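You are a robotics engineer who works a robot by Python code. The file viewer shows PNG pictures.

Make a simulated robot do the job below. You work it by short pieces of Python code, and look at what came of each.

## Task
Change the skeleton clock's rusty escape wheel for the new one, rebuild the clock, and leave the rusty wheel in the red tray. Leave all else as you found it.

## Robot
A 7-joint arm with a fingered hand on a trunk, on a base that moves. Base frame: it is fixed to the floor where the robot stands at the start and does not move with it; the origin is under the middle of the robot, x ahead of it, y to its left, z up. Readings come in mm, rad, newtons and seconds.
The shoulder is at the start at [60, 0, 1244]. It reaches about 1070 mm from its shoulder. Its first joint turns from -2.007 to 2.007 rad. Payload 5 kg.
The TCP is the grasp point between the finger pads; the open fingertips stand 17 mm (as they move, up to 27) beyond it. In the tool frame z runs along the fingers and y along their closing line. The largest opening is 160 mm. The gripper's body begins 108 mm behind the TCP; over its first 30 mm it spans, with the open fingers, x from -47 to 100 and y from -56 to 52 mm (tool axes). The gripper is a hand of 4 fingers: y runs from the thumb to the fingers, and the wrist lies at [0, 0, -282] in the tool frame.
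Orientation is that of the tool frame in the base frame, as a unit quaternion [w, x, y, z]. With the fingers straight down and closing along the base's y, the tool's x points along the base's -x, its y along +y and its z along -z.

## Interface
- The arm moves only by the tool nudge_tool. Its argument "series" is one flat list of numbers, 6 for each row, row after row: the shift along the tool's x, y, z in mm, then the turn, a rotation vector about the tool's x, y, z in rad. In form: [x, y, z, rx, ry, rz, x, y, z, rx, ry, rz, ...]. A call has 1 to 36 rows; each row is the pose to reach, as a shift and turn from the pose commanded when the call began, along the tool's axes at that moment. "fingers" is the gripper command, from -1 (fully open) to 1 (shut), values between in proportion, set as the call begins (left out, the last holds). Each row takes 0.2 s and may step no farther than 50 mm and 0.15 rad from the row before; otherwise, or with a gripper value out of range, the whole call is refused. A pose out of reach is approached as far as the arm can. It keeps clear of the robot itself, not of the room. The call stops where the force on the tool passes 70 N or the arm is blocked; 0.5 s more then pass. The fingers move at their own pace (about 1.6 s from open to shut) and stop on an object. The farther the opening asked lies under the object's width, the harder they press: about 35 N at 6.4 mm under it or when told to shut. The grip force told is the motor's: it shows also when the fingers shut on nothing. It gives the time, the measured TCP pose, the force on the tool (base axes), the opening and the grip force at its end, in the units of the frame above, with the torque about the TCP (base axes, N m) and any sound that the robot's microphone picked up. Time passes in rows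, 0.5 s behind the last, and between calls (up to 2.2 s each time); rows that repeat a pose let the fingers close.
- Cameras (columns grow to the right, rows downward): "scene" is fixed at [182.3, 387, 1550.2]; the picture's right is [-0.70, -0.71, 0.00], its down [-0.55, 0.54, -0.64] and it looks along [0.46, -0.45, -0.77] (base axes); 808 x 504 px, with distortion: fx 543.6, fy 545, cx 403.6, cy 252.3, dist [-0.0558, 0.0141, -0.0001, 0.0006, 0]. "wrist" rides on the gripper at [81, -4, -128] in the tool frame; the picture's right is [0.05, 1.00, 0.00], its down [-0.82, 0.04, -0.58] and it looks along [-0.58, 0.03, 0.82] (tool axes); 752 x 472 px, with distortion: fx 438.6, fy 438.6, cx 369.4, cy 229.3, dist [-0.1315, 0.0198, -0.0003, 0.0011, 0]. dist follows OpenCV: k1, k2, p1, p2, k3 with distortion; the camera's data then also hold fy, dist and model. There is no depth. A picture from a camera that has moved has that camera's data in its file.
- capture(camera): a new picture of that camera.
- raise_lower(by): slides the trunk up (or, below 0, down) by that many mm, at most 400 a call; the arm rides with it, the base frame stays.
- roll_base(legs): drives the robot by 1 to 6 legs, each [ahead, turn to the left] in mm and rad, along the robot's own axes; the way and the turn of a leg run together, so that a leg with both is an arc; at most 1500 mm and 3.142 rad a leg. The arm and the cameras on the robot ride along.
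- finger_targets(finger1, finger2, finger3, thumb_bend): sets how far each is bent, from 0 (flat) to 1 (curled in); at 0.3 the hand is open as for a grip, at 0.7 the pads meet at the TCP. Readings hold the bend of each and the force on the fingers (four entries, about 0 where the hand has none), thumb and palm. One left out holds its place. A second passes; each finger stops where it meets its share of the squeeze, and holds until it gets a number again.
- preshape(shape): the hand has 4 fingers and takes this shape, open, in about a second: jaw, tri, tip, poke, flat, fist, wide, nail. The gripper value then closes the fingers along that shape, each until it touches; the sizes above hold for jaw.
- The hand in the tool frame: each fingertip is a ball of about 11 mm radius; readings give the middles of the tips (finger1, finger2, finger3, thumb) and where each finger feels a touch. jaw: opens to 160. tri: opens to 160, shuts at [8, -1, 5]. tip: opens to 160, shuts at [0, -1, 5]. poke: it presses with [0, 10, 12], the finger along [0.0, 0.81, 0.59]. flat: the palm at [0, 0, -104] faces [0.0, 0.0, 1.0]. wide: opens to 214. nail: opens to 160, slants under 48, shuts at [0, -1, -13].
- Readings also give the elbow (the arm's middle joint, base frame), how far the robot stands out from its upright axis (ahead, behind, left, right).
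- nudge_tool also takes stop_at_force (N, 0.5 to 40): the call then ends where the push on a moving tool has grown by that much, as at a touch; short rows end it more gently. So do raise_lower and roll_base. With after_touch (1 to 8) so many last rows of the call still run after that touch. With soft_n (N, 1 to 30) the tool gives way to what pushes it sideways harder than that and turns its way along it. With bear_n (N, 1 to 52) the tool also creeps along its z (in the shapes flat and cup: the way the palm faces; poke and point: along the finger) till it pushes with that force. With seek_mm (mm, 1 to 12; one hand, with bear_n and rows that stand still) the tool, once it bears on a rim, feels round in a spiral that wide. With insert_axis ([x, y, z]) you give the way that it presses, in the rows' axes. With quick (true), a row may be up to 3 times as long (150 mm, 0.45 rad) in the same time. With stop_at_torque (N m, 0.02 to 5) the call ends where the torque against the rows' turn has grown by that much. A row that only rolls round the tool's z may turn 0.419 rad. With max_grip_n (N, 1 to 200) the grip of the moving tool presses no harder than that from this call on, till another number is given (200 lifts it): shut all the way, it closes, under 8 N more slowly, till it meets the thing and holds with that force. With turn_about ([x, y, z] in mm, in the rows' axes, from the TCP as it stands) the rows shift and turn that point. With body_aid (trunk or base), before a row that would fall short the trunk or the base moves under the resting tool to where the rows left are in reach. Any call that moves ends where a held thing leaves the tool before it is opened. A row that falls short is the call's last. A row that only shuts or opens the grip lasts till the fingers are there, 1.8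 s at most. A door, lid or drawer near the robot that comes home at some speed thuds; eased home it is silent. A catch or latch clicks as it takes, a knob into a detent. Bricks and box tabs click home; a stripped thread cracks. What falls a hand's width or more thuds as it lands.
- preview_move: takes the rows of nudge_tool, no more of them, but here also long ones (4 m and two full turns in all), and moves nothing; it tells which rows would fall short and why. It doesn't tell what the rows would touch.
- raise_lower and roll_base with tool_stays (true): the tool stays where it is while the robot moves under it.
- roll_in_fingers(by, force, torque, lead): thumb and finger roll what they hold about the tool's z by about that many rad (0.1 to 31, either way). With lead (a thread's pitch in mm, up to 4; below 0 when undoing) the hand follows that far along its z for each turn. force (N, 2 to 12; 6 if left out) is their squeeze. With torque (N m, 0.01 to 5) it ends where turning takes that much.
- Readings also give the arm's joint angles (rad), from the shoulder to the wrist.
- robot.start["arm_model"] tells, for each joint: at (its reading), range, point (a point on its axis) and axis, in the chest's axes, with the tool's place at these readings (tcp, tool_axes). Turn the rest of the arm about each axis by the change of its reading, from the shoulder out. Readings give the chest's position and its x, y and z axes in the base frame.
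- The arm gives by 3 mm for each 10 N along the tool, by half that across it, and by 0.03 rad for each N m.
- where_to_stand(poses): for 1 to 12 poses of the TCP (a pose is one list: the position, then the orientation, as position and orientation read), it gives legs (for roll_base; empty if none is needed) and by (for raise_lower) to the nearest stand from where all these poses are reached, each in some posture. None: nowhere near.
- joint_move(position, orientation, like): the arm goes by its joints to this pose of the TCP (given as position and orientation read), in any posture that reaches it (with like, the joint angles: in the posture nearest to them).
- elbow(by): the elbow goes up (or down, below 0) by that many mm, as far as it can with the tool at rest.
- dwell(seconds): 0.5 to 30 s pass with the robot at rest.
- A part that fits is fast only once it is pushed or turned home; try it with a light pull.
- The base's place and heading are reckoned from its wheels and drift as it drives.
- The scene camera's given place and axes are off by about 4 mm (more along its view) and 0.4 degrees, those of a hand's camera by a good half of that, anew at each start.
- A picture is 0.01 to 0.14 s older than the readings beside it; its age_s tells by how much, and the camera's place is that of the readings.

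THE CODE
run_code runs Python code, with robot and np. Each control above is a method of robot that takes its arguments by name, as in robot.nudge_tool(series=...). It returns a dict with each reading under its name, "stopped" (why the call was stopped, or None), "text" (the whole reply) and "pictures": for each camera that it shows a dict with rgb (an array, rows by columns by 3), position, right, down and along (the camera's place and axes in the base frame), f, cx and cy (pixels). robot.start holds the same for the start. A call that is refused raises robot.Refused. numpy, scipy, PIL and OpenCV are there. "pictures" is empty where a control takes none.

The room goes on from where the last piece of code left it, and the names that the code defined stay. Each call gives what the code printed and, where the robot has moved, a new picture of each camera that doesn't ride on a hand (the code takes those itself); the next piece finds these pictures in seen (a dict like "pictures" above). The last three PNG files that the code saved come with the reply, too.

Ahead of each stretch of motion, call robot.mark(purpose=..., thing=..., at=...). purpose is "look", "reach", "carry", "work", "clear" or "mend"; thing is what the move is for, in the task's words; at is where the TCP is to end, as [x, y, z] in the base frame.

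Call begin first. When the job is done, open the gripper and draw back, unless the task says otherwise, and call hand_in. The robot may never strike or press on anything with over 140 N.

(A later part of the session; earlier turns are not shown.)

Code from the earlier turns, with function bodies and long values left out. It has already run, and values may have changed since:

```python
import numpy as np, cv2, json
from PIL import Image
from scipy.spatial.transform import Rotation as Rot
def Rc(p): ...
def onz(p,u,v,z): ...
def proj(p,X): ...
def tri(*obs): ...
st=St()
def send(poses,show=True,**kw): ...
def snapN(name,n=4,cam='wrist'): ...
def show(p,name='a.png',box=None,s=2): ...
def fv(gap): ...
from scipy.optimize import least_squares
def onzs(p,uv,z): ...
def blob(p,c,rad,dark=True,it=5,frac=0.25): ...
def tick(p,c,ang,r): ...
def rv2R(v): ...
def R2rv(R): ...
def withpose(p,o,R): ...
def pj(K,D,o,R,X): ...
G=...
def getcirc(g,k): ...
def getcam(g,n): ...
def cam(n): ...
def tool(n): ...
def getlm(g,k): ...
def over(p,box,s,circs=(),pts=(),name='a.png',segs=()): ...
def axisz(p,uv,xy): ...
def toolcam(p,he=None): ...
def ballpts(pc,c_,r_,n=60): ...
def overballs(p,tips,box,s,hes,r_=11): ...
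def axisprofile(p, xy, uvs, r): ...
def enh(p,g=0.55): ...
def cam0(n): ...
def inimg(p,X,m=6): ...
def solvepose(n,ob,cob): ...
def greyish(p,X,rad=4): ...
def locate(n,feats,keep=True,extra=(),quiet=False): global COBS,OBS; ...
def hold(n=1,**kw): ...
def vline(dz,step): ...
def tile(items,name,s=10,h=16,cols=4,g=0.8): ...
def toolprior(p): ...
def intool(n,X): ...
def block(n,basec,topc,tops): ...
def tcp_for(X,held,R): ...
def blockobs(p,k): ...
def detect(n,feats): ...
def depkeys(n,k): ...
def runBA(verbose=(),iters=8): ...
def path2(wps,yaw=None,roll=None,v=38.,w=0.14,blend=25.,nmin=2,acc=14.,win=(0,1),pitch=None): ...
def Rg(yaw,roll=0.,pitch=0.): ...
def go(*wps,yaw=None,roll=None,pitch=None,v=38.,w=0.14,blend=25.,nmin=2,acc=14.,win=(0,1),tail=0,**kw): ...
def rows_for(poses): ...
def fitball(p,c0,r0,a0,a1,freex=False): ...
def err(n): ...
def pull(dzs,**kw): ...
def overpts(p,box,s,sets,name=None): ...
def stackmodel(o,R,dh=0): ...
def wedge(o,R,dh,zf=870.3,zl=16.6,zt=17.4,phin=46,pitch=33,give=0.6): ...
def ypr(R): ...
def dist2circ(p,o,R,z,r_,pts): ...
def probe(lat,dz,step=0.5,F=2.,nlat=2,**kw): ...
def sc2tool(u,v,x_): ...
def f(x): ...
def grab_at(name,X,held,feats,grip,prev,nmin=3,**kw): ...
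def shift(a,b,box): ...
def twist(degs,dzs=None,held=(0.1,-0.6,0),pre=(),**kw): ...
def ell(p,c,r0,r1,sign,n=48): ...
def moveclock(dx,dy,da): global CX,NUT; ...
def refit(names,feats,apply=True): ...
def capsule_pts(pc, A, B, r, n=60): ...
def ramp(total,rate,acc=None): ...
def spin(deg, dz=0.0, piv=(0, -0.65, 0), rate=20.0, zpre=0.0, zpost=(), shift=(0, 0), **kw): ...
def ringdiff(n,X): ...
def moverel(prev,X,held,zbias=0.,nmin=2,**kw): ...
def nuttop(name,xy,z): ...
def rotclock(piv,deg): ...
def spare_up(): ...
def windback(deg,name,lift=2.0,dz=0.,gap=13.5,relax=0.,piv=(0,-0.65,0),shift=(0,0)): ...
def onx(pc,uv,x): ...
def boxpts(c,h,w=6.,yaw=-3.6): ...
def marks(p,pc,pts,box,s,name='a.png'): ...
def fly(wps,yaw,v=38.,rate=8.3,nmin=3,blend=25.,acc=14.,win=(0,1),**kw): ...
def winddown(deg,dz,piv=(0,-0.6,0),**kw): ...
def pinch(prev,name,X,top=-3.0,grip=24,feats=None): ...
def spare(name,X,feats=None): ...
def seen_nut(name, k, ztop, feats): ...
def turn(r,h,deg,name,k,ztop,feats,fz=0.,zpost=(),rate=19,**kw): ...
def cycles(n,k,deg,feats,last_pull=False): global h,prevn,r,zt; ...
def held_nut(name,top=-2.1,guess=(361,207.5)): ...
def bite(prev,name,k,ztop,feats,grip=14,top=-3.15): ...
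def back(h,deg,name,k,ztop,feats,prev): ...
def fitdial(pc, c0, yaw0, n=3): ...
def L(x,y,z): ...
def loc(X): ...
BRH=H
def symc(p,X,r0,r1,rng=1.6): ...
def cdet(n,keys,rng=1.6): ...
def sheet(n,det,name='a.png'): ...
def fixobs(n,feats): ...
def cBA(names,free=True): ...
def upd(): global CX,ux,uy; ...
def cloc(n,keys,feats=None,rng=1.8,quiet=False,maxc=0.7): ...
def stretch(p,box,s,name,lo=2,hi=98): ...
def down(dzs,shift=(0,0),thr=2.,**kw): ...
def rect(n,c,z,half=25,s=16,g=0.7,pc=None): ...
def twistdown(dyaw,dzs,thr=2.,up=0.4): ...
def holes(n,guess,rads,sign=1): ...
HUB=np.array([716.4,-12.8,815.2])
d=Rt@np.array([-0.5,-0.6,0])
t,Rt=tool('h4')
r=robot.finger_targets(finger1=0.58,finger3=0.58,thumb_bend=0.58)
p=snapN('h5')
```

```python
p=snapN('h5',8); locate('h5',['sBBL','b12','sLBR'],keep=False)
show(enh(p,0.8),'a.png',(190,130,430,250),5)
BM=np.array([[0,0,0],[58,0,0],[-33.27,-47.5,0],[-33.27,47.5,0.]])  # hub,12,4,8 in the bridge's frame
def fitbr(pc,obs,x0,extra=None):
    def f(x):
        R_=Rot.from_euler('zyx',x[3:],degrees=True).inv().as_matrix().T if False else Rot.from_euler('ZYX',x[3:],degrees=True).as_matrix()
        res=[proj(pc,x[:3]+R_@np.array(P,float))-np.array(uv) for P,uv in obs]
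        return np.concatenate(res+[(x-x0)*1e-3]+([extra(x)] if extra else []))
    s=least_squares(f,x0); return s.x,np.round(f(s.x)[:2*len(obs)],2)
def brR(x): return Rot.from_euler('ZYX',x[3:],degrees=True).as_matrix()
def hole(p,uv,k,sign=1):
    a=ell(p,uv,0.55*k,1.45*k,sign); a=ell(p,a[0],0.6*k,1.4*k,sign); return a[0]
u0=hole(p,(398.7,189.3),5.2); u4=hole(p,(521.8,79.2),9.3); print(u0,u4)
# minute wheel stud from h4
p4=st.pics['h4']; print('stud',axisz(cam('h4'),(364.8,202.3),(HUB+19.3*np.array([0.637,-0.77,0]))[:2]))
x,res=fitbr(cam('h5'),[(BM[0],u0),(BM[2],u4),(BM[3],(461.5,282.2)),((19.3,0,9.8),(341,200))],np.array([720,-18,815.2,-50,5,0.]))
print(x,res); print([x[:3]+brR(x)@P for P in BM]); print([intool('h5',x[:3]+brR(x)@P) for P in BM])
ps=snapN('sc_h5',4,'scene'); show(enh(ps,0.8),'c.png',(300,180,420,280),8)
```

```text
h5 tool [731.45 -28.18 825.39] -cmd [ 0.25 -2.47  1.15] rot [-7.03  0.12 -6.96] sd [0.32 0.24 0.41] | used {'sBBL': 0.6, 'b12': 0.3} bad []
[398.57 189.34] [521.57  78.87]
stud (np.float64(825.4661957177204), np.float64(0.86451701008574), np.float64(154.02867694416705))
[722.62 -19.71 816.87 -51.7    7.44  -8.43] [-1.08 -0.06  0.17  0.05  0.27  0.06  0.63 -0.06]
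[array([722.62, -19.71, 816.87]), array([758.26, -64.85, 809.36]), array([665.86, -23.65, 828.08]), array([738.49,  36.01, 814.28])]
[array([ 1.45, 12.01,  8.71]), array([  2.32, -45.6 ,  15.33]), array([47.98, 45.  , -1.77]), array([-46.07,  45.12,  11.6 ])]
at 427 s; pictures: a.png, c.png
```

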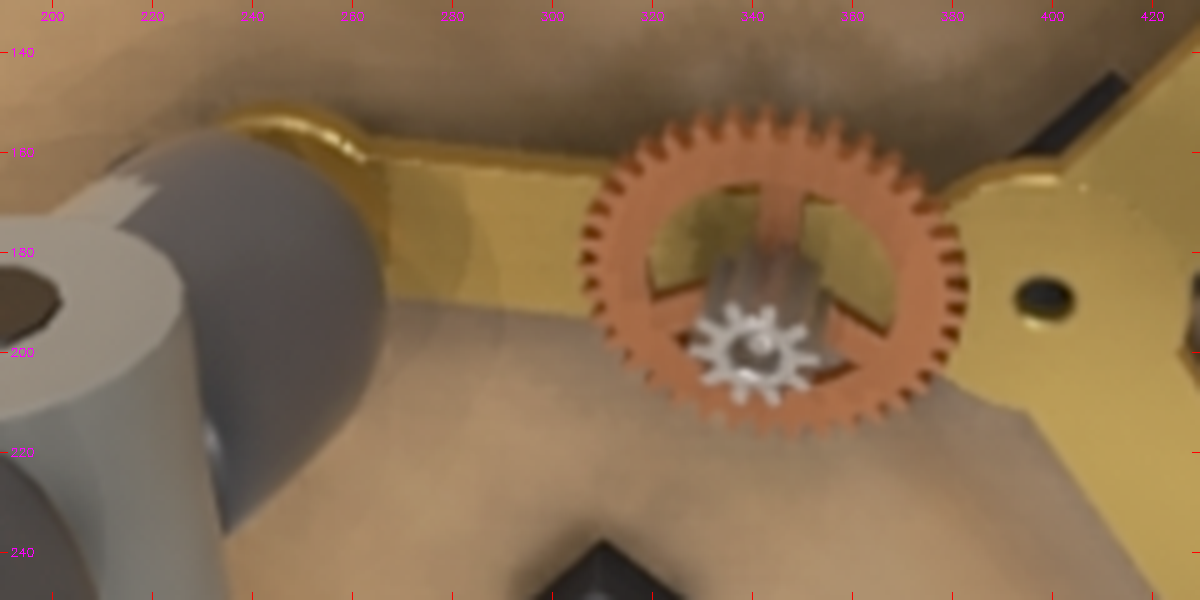

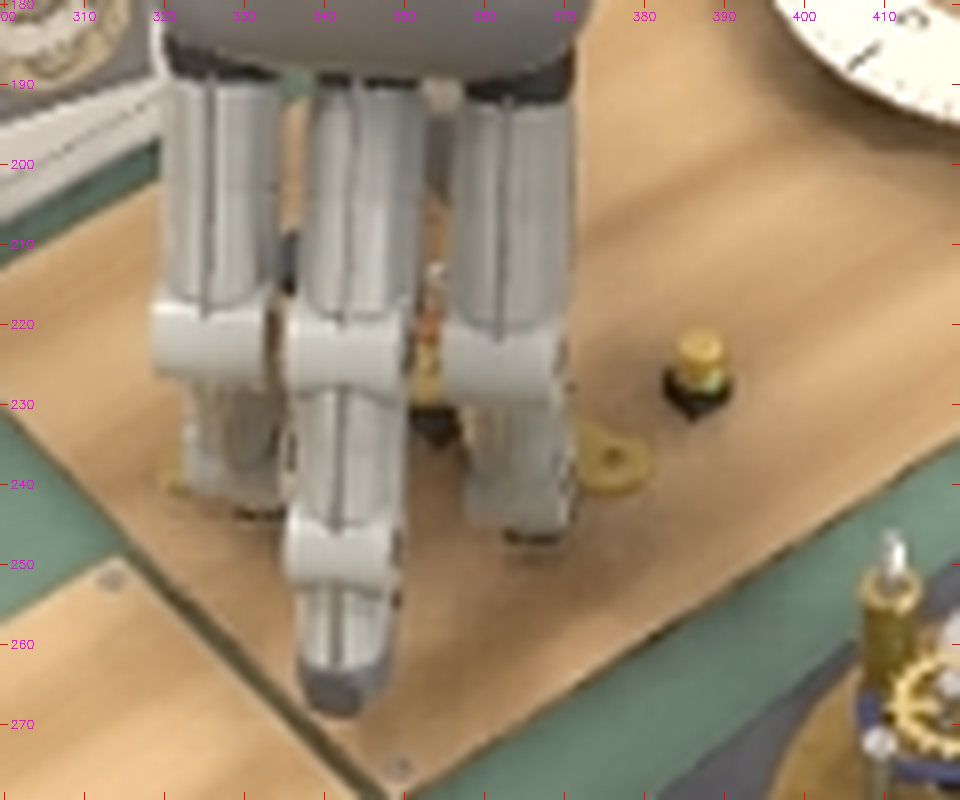

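```python
robot.mark(purpose='mend',thing='the bridge',at=[726.,-26.,828.])
P0=st.p.copy()
r=send([(P0+[0,0,1.5],st.R),(P0+[-0.8,0.3,3.0],st.R),(P0+[-2.5,1.0,3.6],st.R),(P0+[-4.0,1.6,3.6],st.R)])
print(r['fingertips'],r.get('touch'))
p=snapN('h6',6); locate('h6',['sBBL','b12','sLBR'],keep=False); show(enh(p,0.7),'a.png',None,1.6)
```

```text
t 427.8 stop None | pos [726.5, -25.3, 826.2] cmd [727.21 -24.11 827.83] d [-0.71 -1.19 -1.63] drot [-2.  7. -6.] | F [0.4, -1.3, 1.1] T [0.02, -0.02, -0.03] gap 89.2 gf 11.3 ff [4.8, 0.1, 4.8, 0.0, 12.9, 0.1]
    touch: [[34.8, 45.9, 4.4], -, [-34.0, 46.2, 12.2], [2.3, -49.9, 18.4]] / joints allow a turn about the tool's z of: [6.283, -0.873]
[[29.9, 53.3, 6.9], [-0.2, 112.0, -5.7], [-29.4, 51.8, 7.2], [0.9, -46.9, 6.0]] [[34.8, 45.9, 4.4], None, [-34.0, 46.2, 12.2], [2.3, -49.9, 18.4]]
h6 tool [726.68 -25.55 827.44] -cmd [-0.53 -1.44 -0.4 ] rot [-2.29  6.65 -6.38] sd [0.33 0.23 0.41] | used {'sBBL': 0.7, 'b12': 0.2} bad []
at 428 s; pictures: scene, a.png
```

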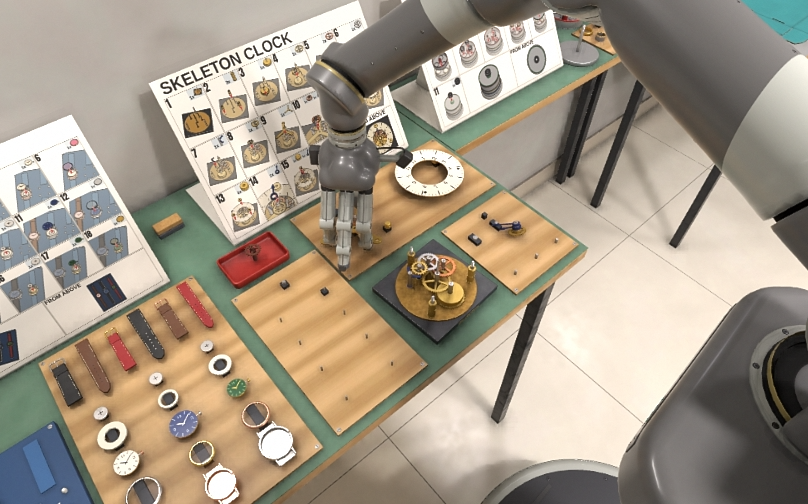

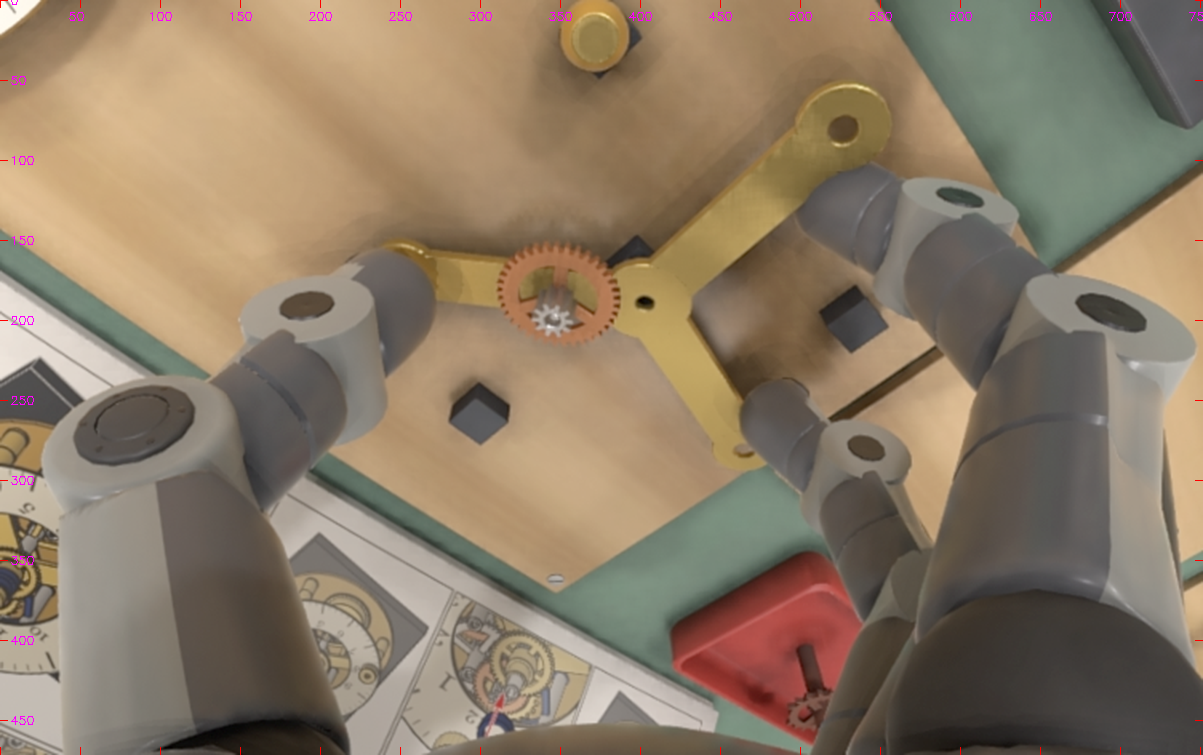

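```python
p=st.pics['h6']
u0=hole(p,(402.7,188.3),5.2); u4=hole(p,(527,80),9.3); print(u0,u4)
x,res=fitbr(cam('h6'),[(BM[0],u0),(BM[2],u4),(BM[3],(464.5,281.2)),((19.3,0,10.2),(345.5,199.5))],np.array([720,-18,815.2,-50,5,0.]))
print(x,res); print([x[:3]+brR(x)@P for P in BM]); print([intool('h6',x[:3]+brR(x)@P) for P in BM])
print('block',[onz(cam('h1'),u,v,812.1) for u,v in [(317,207),(333.5,216.5),(317.5,233),(301,220)]])
print('bC corners',onz(cam('h1'),404,122,812.1), getlm(G,'bC'))
```

```text
[402.72 188.86] [526.68  80.45]
[716.83 -15.63 818.15 -51.95   8.54  -9.12] [-0.91 -0.22  0.13  0.07  0.23  0.1   0.53  0.04]
[array([716.83, -15.63, 818.15]), array([752.18, -60.8 , 809.54]), array([660.31, -19.51, 830.54]), array([732.79,  40.07, 815.65])]
[array([ 1.29, 13.7 ,  9.61]), array([  2.42, -43.83,  16.89]), array([47.61, 46.71, -1.69]), array([-46.31,  46.68,  12.58])]
block [array([769.07, -25.41, 812.1 ]), array([767.93, -15.81, 812.1 ]), array([781.29, -15.44, 812.1 ]), array([780.57, -26.61, 812.1 ])]
bC corners [709.05 -24.64 812.1 ] [716.93 -16.99 811.88]
at 428 s; pictures: none, as the robot has not moved
```

```python
hub=x[:3].copy(); t,Rt=tool('h6'); e=err('h6'); tgt=np.array([719.0,-16.8,hub[2]])
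pp=[]; y0=st.yaw
for f in (0.2,0.55,0.85,1.0):
    Rz=Rot.from_euler('z',12*f,degrees=True).as_matrix()
    P=hub+f*(tgt-hub)+Rz@(t-hub)-e; P[2]=st.p[2]+0.3*f; pp.append((P,Rg(y0+12*f,st.roll)))
r=send(pp); st.yaw=y0+12
print(r['fingertips'],r.get('touch'))
p=snapN('h7',6); locate('h7',['sBBL','b12','sLBR'],keep=False); show(enh(p,0.7),'a.png',None,1.6)
```

```text
t 428.9 stop None | pos [729.9, -23.0, 827.3] cmd [731.23 -23.01 828.13] d [-1.33  0.01 -0.83] drot [-5.  8. -5.] | F [-0.3, -0.2, 1.0] T [0.0, 0.02, 0.0] gap 89.3 gf 10.7 ff [5.0, 0.0, 4.9, 0.0, 12.4, 0.1]
    touch: [[34.9, 45.7, 4.6], -, [-34.3, 45.7, 11.8], [2.6, -49.6, 19.1]] / joints allow a turn about the tool's z of: [6.283, -0.524]
[[29.9, 53.3, 6.9], [-0.2, 112.0, -5.7], [-29.4, 51.8, 7.2], [-0.5, -46.3, 6.6]] [[34.9, 45.7, 4.6], None, [-34.3, 45.7, 11.8], [2.6, -49.6, 19.1]]
h7 tool [731.22 -23.96 827.41] -cmd [-0.   -0.95 -0.73] rot [-4.14  7.38 -5.11] sd [0.24 0.45 0.43] | used {'sLBR': 0.2} bad ['sBBL', 'b12']
at 429 s; pictures: scene, a.png
```

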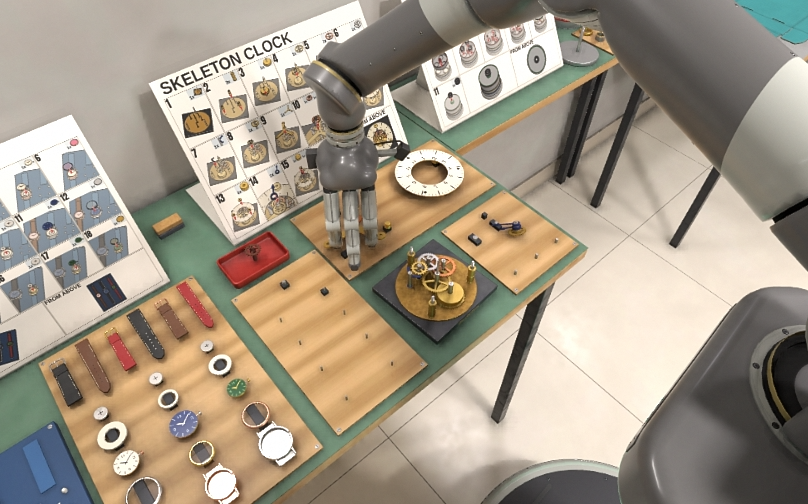

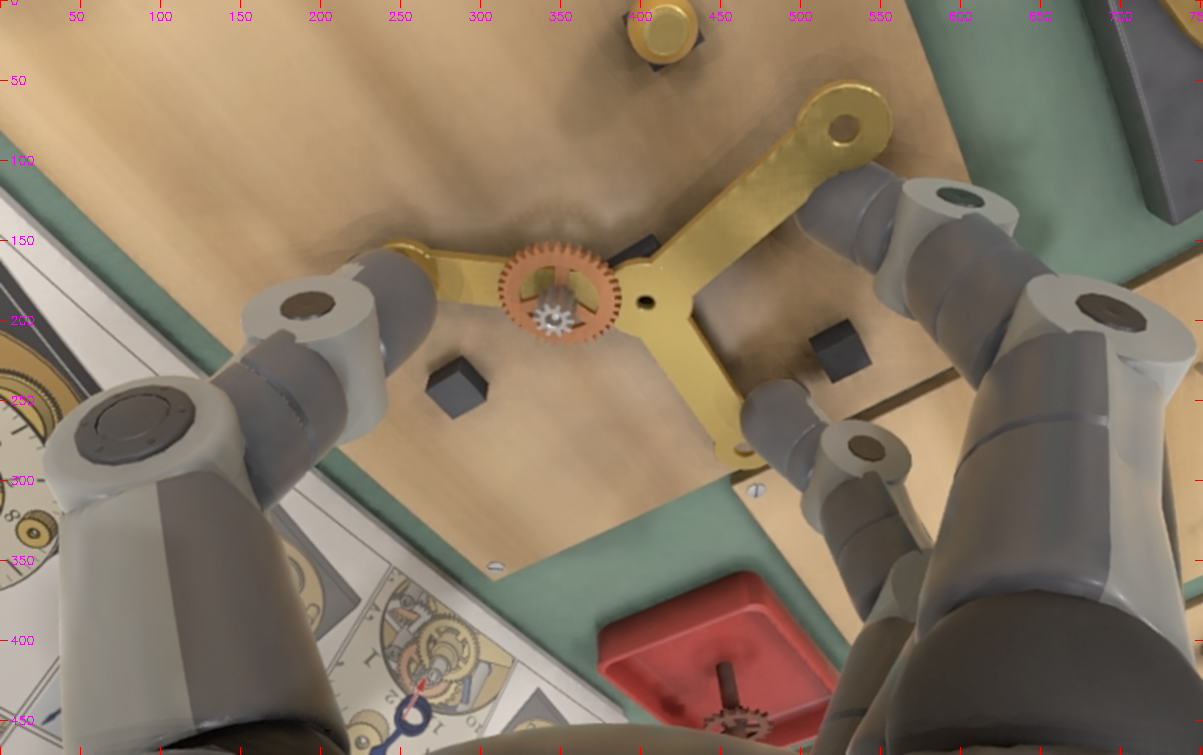

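```python
r=robot.finger_targets(finger1=0.45,finger3=0.455); st.last=r; print(r['text'])
p=snapN('h8',3); show(enh(p,0.7),'a.png',None,1.6)
```

```text
t: 430.1
position: [729.7, -23.0, 827.3]
orientation: [-0.007, -0.431, 0.902, 0.009]
force: [0.3, 0.7, 1.0]
mean force: [0.57, -0.29, 0.56]
wrist_torque: [-0.02, -0.02, 0.01]
finger_gap: 95.0
grasp_force: 0.2
shape: fingers
bend: [0.45, 0.12, 0.46, 0.44]
finger forces: [0.1, 0.0, 0.0, 0.0, 0.4, 0.1]
fingertips: [[30.3, 59.2, 6.7], [-0.2, 112.0, -5.7], [-30.1, 58.3, 7.8], [-1.1, -46.7, 4.8]]
touch: [-, -, -, [-0.1, -46.8, 19.2]]
joint angles: [0.318, 1.229, 0.496, 1.197, -0.887, 1.031, -2.449]
elbow: [422.5, -102.2, 1337.7]
trunk travel left (down, up): [-852.0, 138.0]
robot x, y, heading: [-3.9, -0.0, -0.003]
stands out: [810.0, 302.0, 345.0, 345.0]
chest position: [0.4, 0.3, 1242.0]
chest axes: [[1.0, 0.0, -0.0001], [0.0, 1.0, 0.0], [0.0001, 0.0, 1.0]]
at 430 s; pictures: scene, a.png
```

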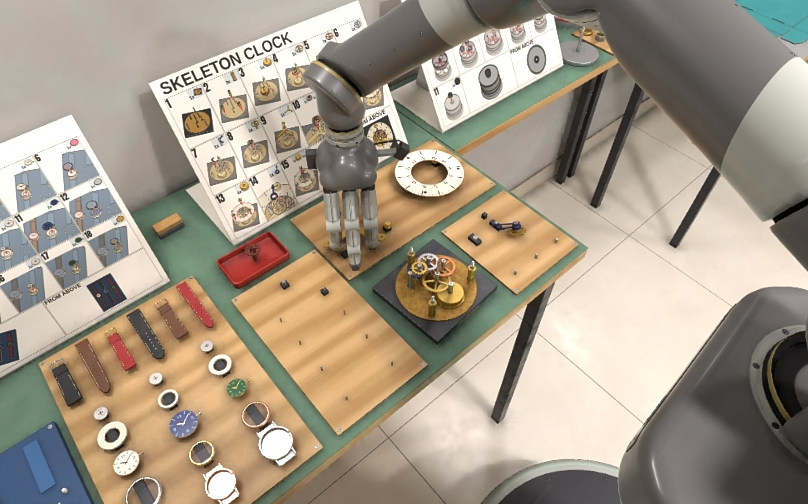

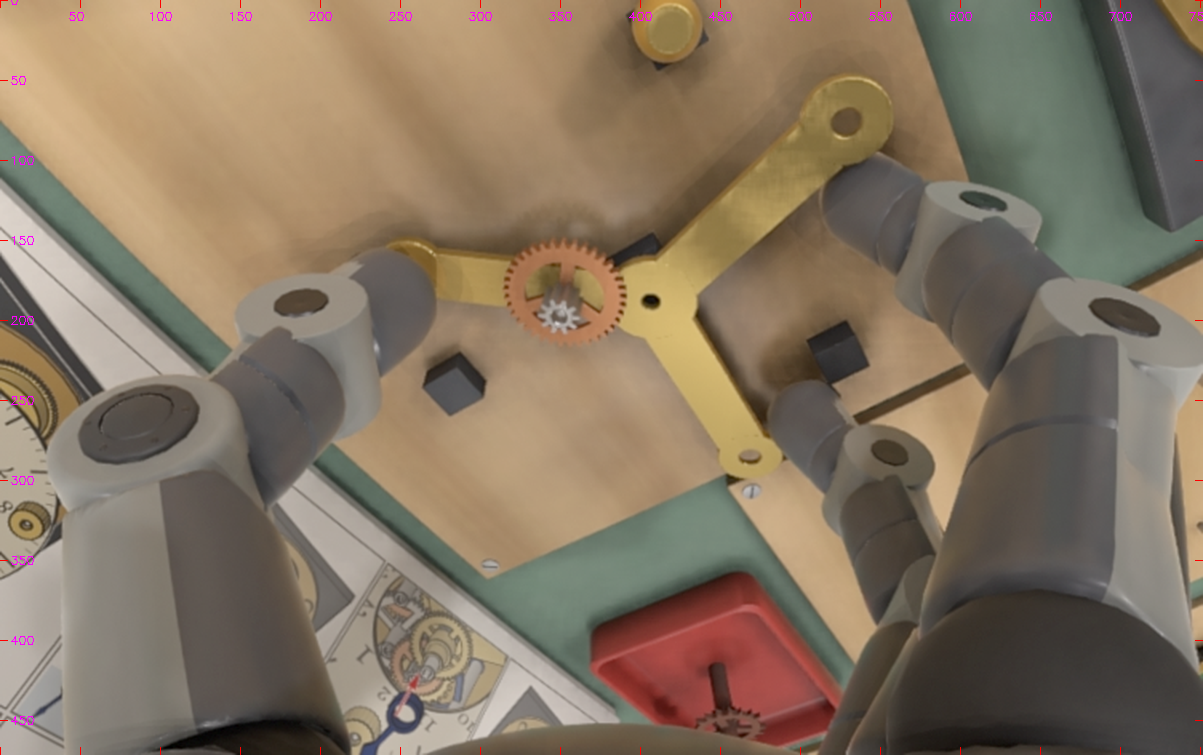

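```python
r=pull([1.5,3.5,6,9,14,22,32,38])
robot.mark(purpose='reach',thing='the bridge',at=[701.,-22.,812.])
r=robot.preshape(shape='nail'); st.last=r; print(r['fingertips'],r['finger_gap'])
p=snapN('h9',4); locate('h9',['sBBL','b12','sLBR','b8','sBFL'],keep=False); show(enh(p,0.8),'a.png',None,1.6)
```

```text
t 432.2 stop None | pos [728.5, -24.2, 865.6] cmd [731.23 -23.01 866.13] d [-2.73 -1.19 -0.53] drot [-3.  4. -9.] | F [-0.1, 0.2, -0.3] T [0.0, -0.01, 0.02] gap 96.5 gf 0.0 ff [0.1, 0.1, 0.0, 0.0, 0.0, 0.1]
    joints allow a turn about the tool's z of: [6.283, -0.524]
[[30.5, 124.0, -15.2], [-0.4, 90.9, 6.6], [-29.8, 124.2, -15.4], [-0.4, -90.1, 4.9]] 159.5
h9 tool [729.19 -25.32 866.94] -cmd [-2.04 -2.31  0.8 ] rot [-3.57  5.03 -7.49] sd [0.16 0.19 0.25] | used {'sBBL': 0.7, 'sLBR': 0.0, 'sBFL': 0.2, 'b12': 0.2, 'b8': 0.2} bad []
at 433 s; pictures: scene, a.png
```

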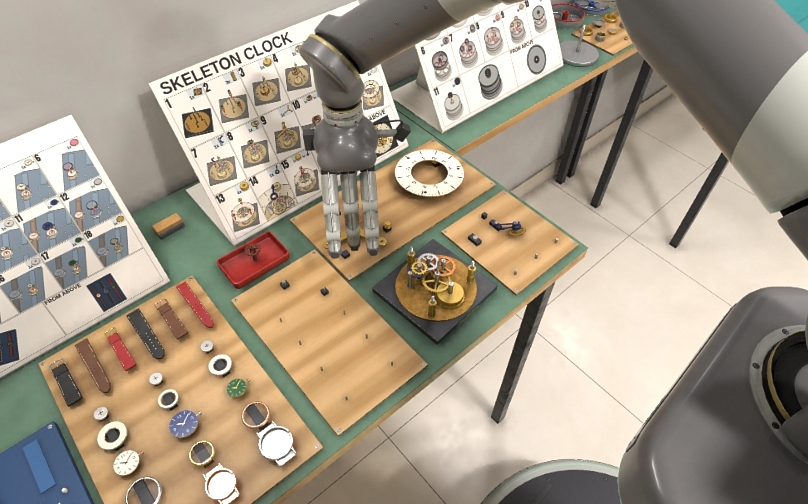

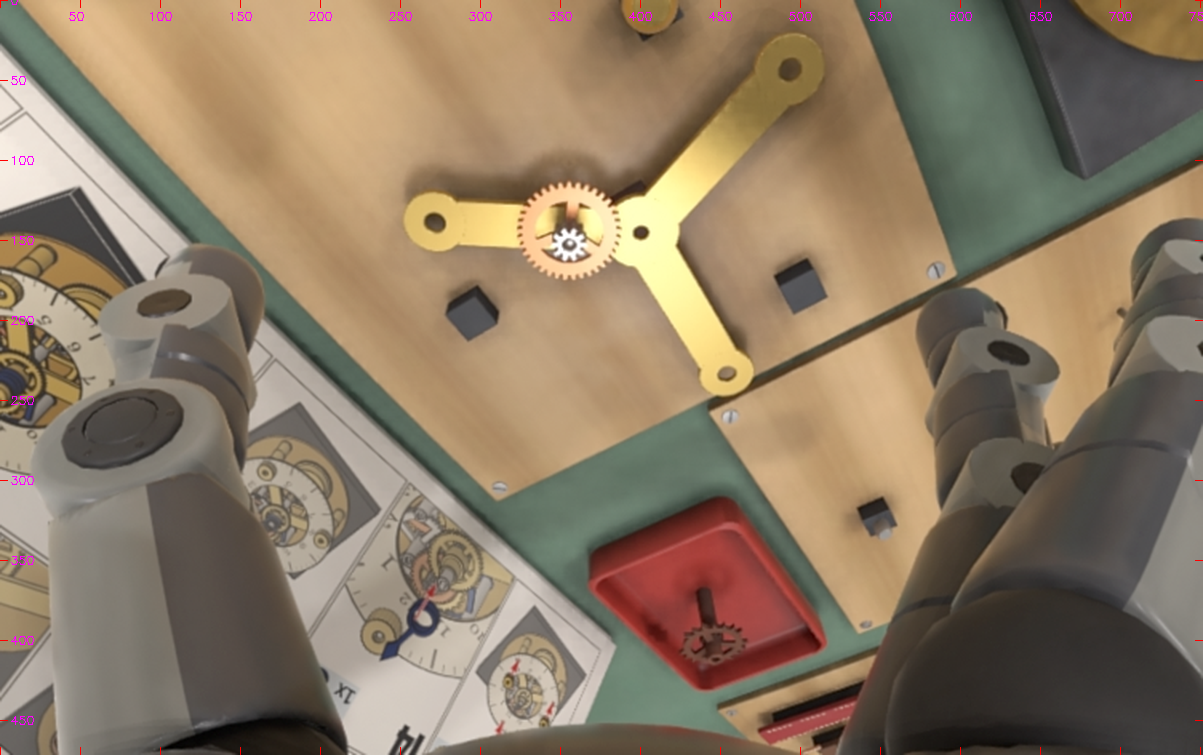

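```python
p=st.pics['h9']
us=[hole(p,(400,145),4.6),hole(p,(271.7,138.3),6.5),hole(p,(493.5,43),7.2),hole(p,(454,232.7),5.6)]
x,res=fitbr(cam('h9'),list(zip(BM,us)),np.array([718,-17,815.2,-40,0,0.])); print(x,res)
W=[onz(cam('h9'),*u,815.2) for u in us]; print(W)
for w in W[1:]: print(np.linalg.norm(w-W[0]),np.degrees(np.arctan2(*(w-W[0])[1::-1])))
I=rect('h9',W[0],815.2,70,7,0.9)
for k in range(-60,61,10): cv2.line(I,(490+7*k,480),(490+7*k,500),(255,0,0),1)
Image.fromarray(I).save('a.png')
print('cap',onz(cam('h7'),413,18,820.3))
```

```text
[715.68 -15.23 816.52 -39.77  -0.06   0.22] [ 0.04 -0.16 -0.08  0.02 -0.02  0.11  0.07  0.02]
[array([715.97, -14.62, 815.2 ]), array([760.81, -52.02, 815.2 ]), array([659.56, -30.11, 815.2 ]), array([720.82,  43.61, 815.2 ])]
58.383842807446044 -39.835320090116994
58.50869230929979 -164.64226029148924
58.432708859083114 85.24279132033499
cap [683.69 -64.66 820.3 ]
at 433 s; pictures: a.png
```

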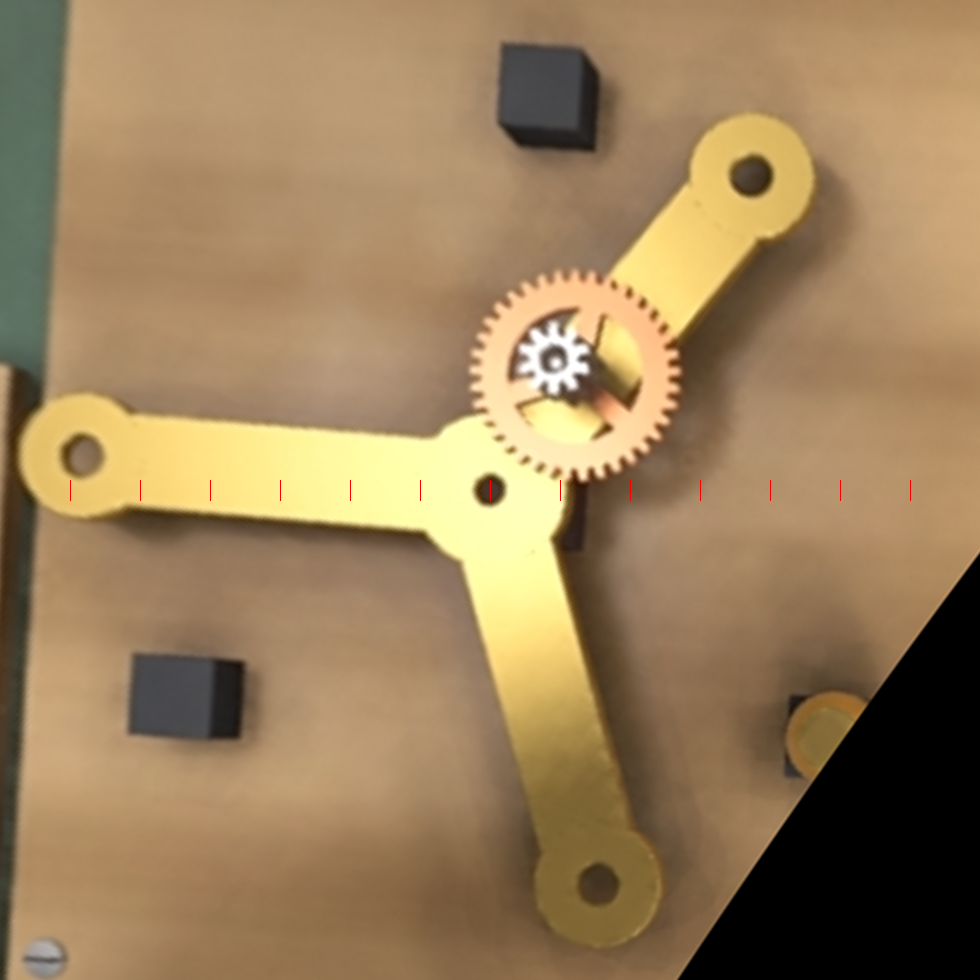

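```python
HUB=np.array([715.8,-14.9,815.8]); u4=np.array([np.cos(np.radians(195.3)),np.sin(np.radians(195.3)),0]); PIN=HUB+19.5*u4; print(PIN)
r=go(np.array([705,-20,856.]),np.array([PIN[0]+1.5,PIN[1]+2,846.]),yaw=15.6,roll=0,fingers=fv(15),nmin=9,acc=3.)
print(r['fingertips'])
if r['finger_gap']<30:
    r=go(st.p+[0,0,-22],nmin=4,tail=1)
p=snapN('h10',5); locate('h10',['sBBL','b12','sLBR','b8','sBFL'],keep=False); show(enh(p,0.8),'a.png',None,1.6)
```

```text
[696.99 -20.05 815.8 ]
t 435.4 stop None | pos [696.1, -18.0, 845.9] cmd [698.49 -18.05 846.  ] d [-2.39  0.05 -0.1 ] drot [-5.  5. -9.] | F [-0.3, 0.7, -0.7] T [-0.01, 0.0, -0.01] gap 38.0 gf 0.1 ff [0.0, 0.0, 0.0, 0.0, 0.1, 0.0]
    joints allow a turn about the tool's z of: [6.109, -1.396]
[[30.7, 125.0, -14.9], [0.3, 21.3, -12.4], [-30.2, 124.8, -15.3], [0.6, -34.5, -12.3]]
h10 tool [696.29 -19.78 846.36] -cmd [-2.2  -1.73  0.36] rot [-5.8   4.77 -7.19] sd [0.16 0.16 0.25] | used {'sBBL': 0.6, 'sBFL': 0.4, 'b12': 0.1, 'b8': 0.3} bad []
at 436 s; pictures: scene, a.png
```

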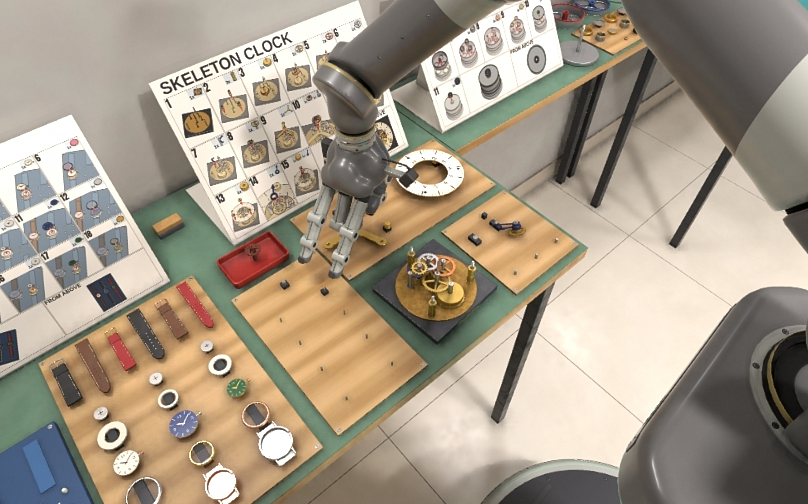

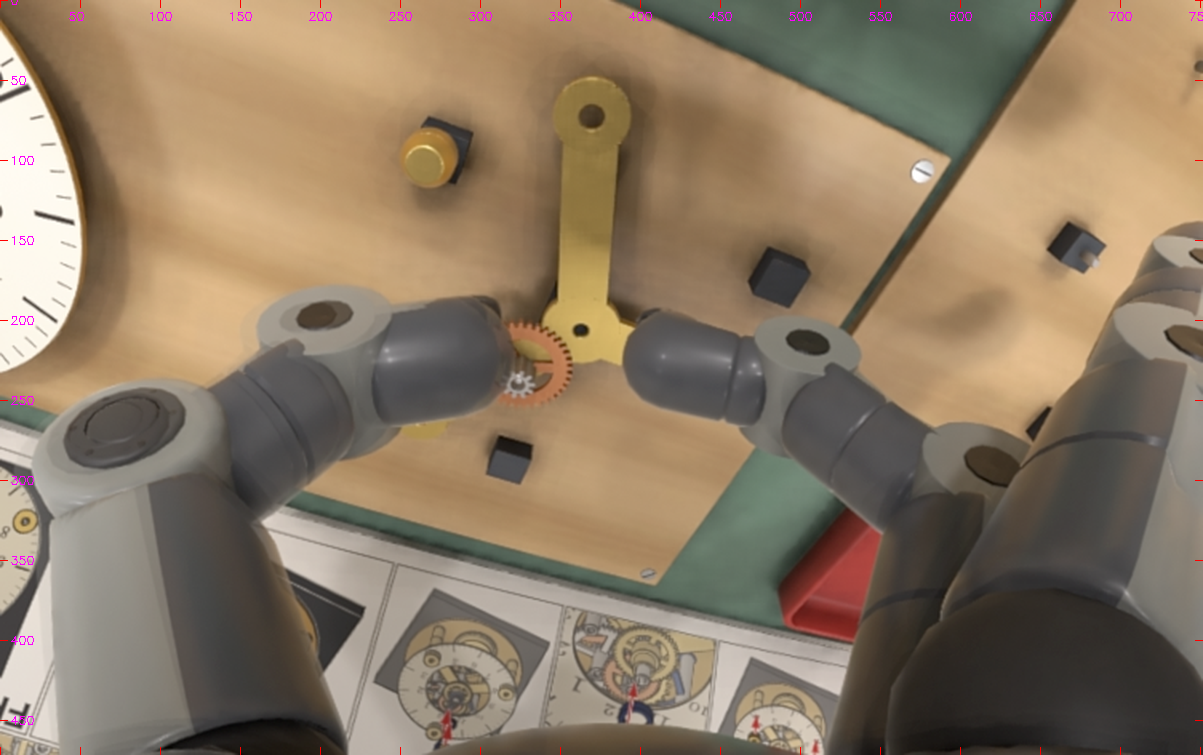

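```python
p=st.pics['h10']; v4=hole(p,(369.3,72.5),7.8); v0=hole(p,(363,206),4.7)
print(tri((cam('h9'),*us[2]),(cam('h10'),*v4)), tri((cam('h9'),*us[0]),(cam('h10'),*v0)))
r=moverel('h10',PIN,[0,-0.8,4.0],nmin=5,tail=1)
print(r['fingertips'])
p=snapN('h11',5); locate('h11',['sBBL','b12','b8','sBFL'],keep=False); show(enh(p,0.8),'a.png',None,1.6)
```

```text
(array([659.66, -30.23, 815.73]), [0.08, 0.08]) (array([715.91, -14.79, 815.69]), [0.04, 0.04])
t 437.3 stop None | pos [696.6, -18.4, 819.2] cmd [699.   -17.52 819.43] d [-2.4  -0.88 -0.23] drot [-5.  5. -7.] | F [0.5, 0.3, -0.1] T [0.0, -0.01, -0.01] gap 14.6 gf 0.0 ff [0.0, 0.0, 0.0, 0.0, 0.0, 0.0]
    joints allow a turn about the tool's z of: [5.934, -1.396]
[[30.3, 121.8, -11.9], [-0.2, 18.0, -12.2], [-30.1, 121.3, -11.8], [0.0, -21.7, -14.1]]
h11 tool [697.15 -19.12 819.82] -cmd [-1.85 -1.61  0.39] rot [-4.73  5.07 -6.17] sd [0.14 0.14 0.2 ] | used {'sBBL': 0.8, 'sBFL': 0.3, 'b12': 0.1} bad []
at 437 s; pictures: scene, a.png
```

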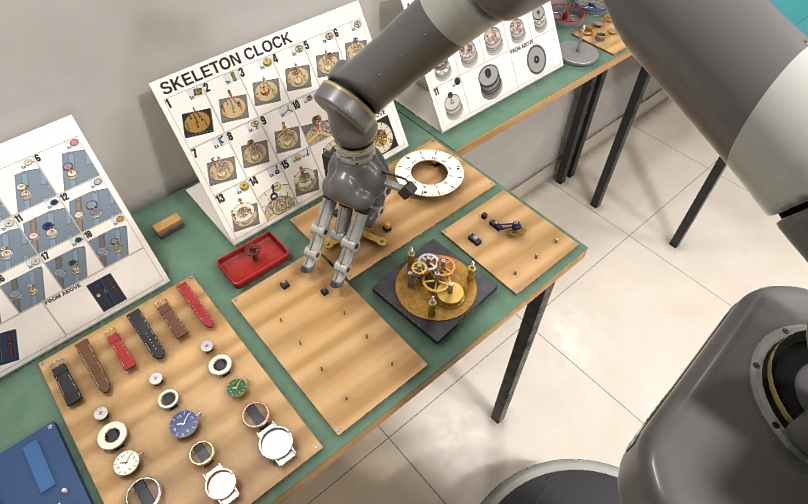

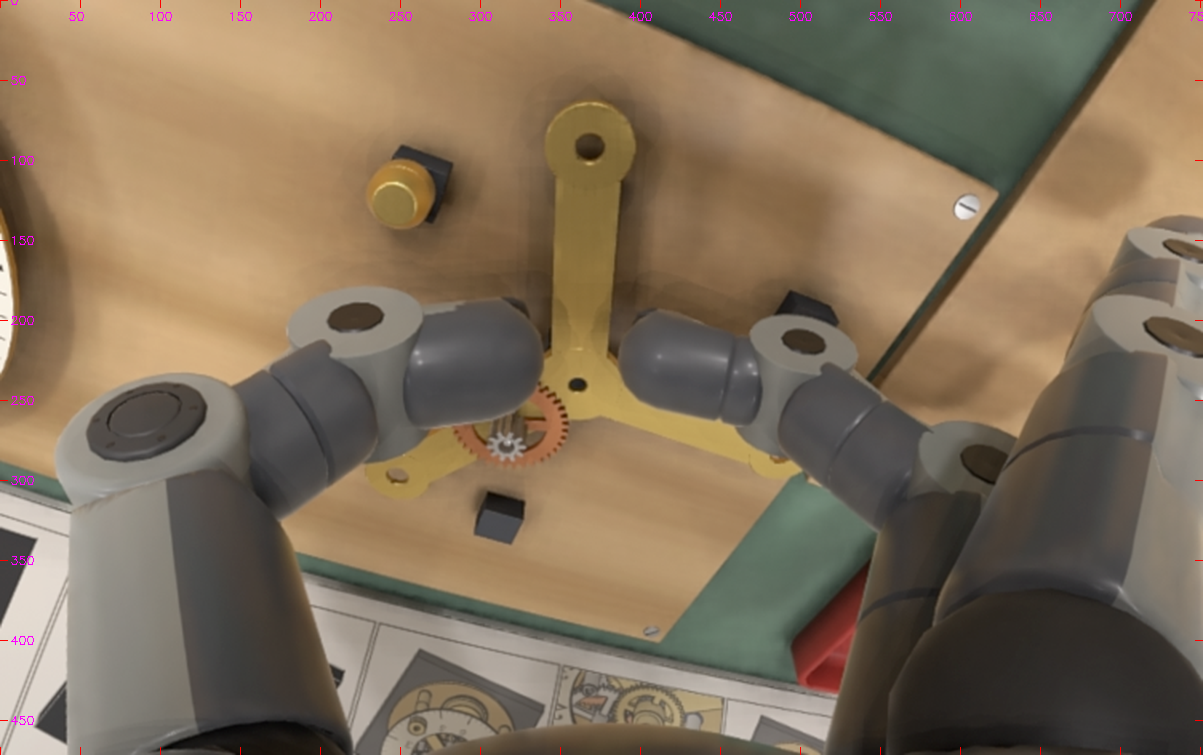

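```python
p=st.pics['h11']; w4=hole(p,(368,91.3),9); w0=hole(p,(360.7,240),5.2); w12=hole(p,(247.5,296.7),6)
print(tri((cam('h9'),*us[2]),(cam('h10'),*v4),(cam('h11'),*w4)), tri((cam('h9'),*us[0]),(cam('h10'),*v0),(cam('h11'),*w0)), tri((cam('h9'),*us[1]),(cam('h11'),*w12)))
x,res=fitbr(cam('h11'),[(BM[0],w0),(BM[1],w12),(BM[2],w4)],np.array([716,-15,815.7,-40,0,0.]),extra=lambda x:x[4:]*2); print(x,res)
print([intool('h11',x[:3]+brR(x)@P) for P in BM])
print([onz(cam('h11'),u,v,815.7) for u,v in [(345.8,150),(384.8,150)]], intool('h11',PIN))
show(enh(p,0.8),'a.png',(290,160,440,280),7)
```

```text
(array([659.66, -30.2 , 815.68]), [0.09, 0.07, 0.03]) (array([715.91, -14.77, 815.68]), [0.05, 0.03, 0.02]) (array([760.57, -52.12, 815.78]), [0.02, 0.02])
[715.35 -14.96 816.45 -39.73   0.03  -0.  ] [-0.12 -0.07  0.05  0.08  0.06 -0.  ]
[array([-18.68,  -0.76,   3.25]), array([-51.97, -48.26,   3.23]), array([39.32, -0.78,  3.59]), array([-38.48,  53.74,   2.94])]
[array([681.2 , -31.09, 815.7 ]), array([677.06, -18.51, 815.7 ])] [ 0.37 -0.84  4.02]
at 437 s; pictures: a.png
```

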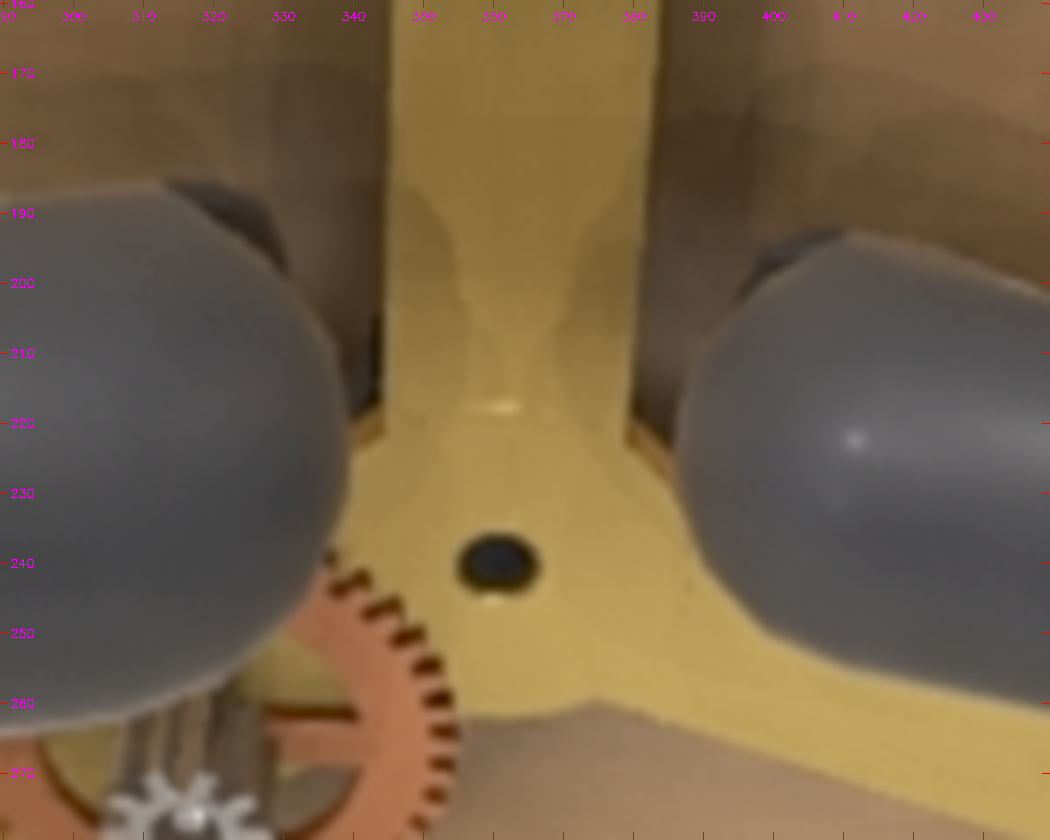

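```python
BM=BM*58.27/58
PIN=np.array([715.91,-14.77,815.7])+19.6*u4
r=moverel('h11',PIN,[0,-0.9,-3.35],nmin=3,tail=1)
p=snapN('h12',5); locate('h12',['sBBL','b12','sBFL'],keep=False); print(intool('h12',PIN), r['fingertips'])
def brfit(n,guess_x,pc=None,keys=(0,1,2),quiet=False,prior=None):
    pc=cam(n) if pc is None else pc; obs=[]
    for k in keys:
        X=guess_x[:3]+brR(guess_x)@BM[k]; uv=proj(pc,X); kk=np.linalg.norm(proj(pc,X+Rc(pc)[:,0]*(2.1 if k==0 else 3.1))-uv)
        obs.append((BM[k],hole(st.pics[n],uv,kk*(1 if k!=1 else 0.9))))
    x,res=fitbr(pc,obs,guess_x,extra=prior)
    if not quiet: print(n,'bridge',x,res,[o[1] for o in obs])
    return x,obs
xb=np.array([715.91,-14.77,815.7,-39.75,0,0.]); x,obs=brfit('h12',xb)
show(enh(p,0.8),'a.png',None,1.6)
```

```text
t 438.2 stop None | pos [696.4, -18.4, 812.2] cmd [698.6  -17.48 811.96] d [-2.2  -0.92  0.24] drot [-5.  5. -7.] | F [-0.1, 0.0, 0.8] T [0.02, -0.01, 0.01] gap 14.6 gf 0.1 ff [0.0, 0.0, 0.0, 0.1, 0.1, 0.1]
    joints allow a turn about the tool's z of: [5.934, -1.396]
h12 tool [696.36 -18.93 812.28] -cmd [-2.24 -1.45  0.32] rot [-5.18  5.66 -7.39] sd [0.13 0.14 0.19] | used {'sBBL': 0.5, 'sBFL': 0.2, 'b12': 0.1} bad []
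[-0.33 -1.16 -3.42] [[30.3, 121.8, -11.9], [-0.2, 18.0, -12.2], [-30.1, 121.3, -11.8], [0.0, -21.7, -14.1]]
h12 bridge [715.22 -14.91 816.5  -39.67   0.39  -0.64] [-0. -0.  0.  0.  0. -0.] [array([359.43, 253.56]), array([243.34, 310.54]), array([366.65, 101.19])]
at 438 s; pictures: scene, a.png
```

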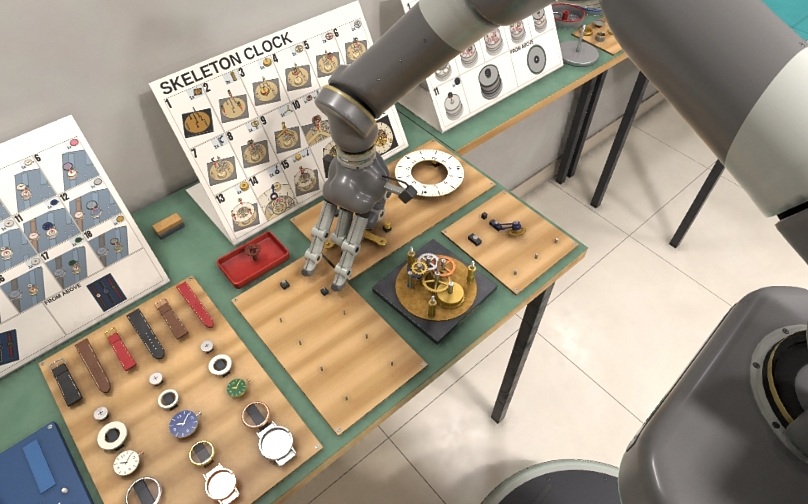

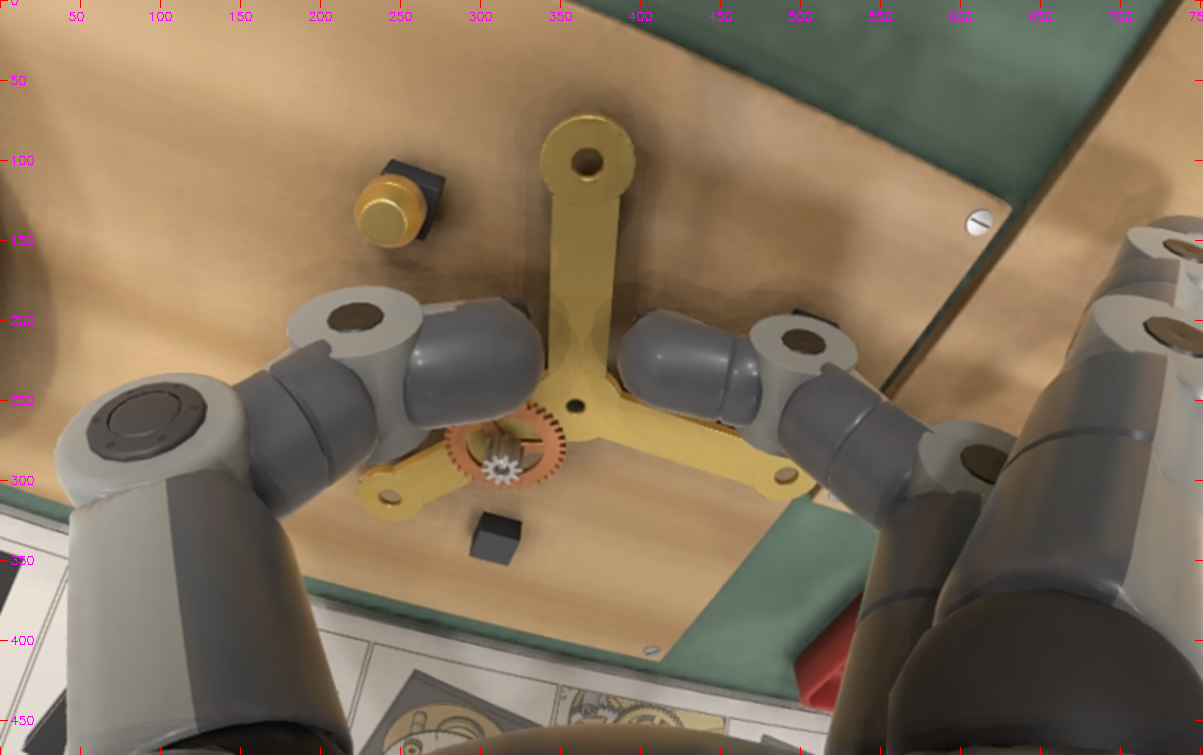

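```python
r=hold(3,fingers=1,max_grip_n=14); print(r['fingertips'])
p=snapN('h13',5); locate('h13',['sBBL','b12','sBFL'],keep=False); print(intool('h13',PIN))
show(enh(p,0.8),'a.png',None,1.6)
x,obs=brfit('h13',xb,keys=(0,1,2,3))
```

```text
t 439.9 stop None | pos [696.3, -18.2, 811.7] cmd [698.6  -17.48 811.96] d [-2.3  -0.72 -0.26] drot [ 3.  6. -5.] | F [0.0, 1.5, 2.5] T [0.33, 0.09, -0.01] gap 3.5 gf 14.3 ff [1.0, 11.5, 2.3, 0.0, 11.5, 0.1]
    mean force: [-0.42, 0.32, 0.49] / touch: [[30.2, 106.6, 9.0], [-0.1, 4.7, -2.4], [-29.5, 106.5, 8.4], [0.0, -7.5, -0.9]] / joints allow a turn about the tool's z of: [5.934, -1.396]
[[30.1, 106.1, -1.4], [0.9, 11.9, -10.8], [-30.6, 106.1, 0.1], [-0.1, -16.8, -13.2]]
h13 tool [696.3  -18.13 813.43] -cmd [-2.3  -0.64  1.47] rot [ 3.6   5.3  -4.83] sd [0.15 0.15 0.2 ] | used {'sBBL': 0.8, 'sBFL': 0.4, 'b12': 0.3} bad []
[-0.19 -1.92 -2.28]
Traceback (most recent call last):
  File "code207", line 4, in <module>
    x,obs=brfit('h13',xb,keys=(0,1,2,3))
          ~~~~~^^^^^^^^^^^^^^^^^^^^^^^^^
  File "code206", line 10, in brfit
    x,res=fitbr(pc,obs,guess_x,extra=prior)
          ~~~~~^^^^^^^^^^^^^^^^^^^^^^^^^^^^
  File "code196", line 9, in fitbr
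    s=least_squares(f,x0); return s.x,np.round(f(s.x)[:2*len(obs)],2)
ValueError: Residuals are not finite in the initial point.
at 440 s; pictures: scene, a.png
```

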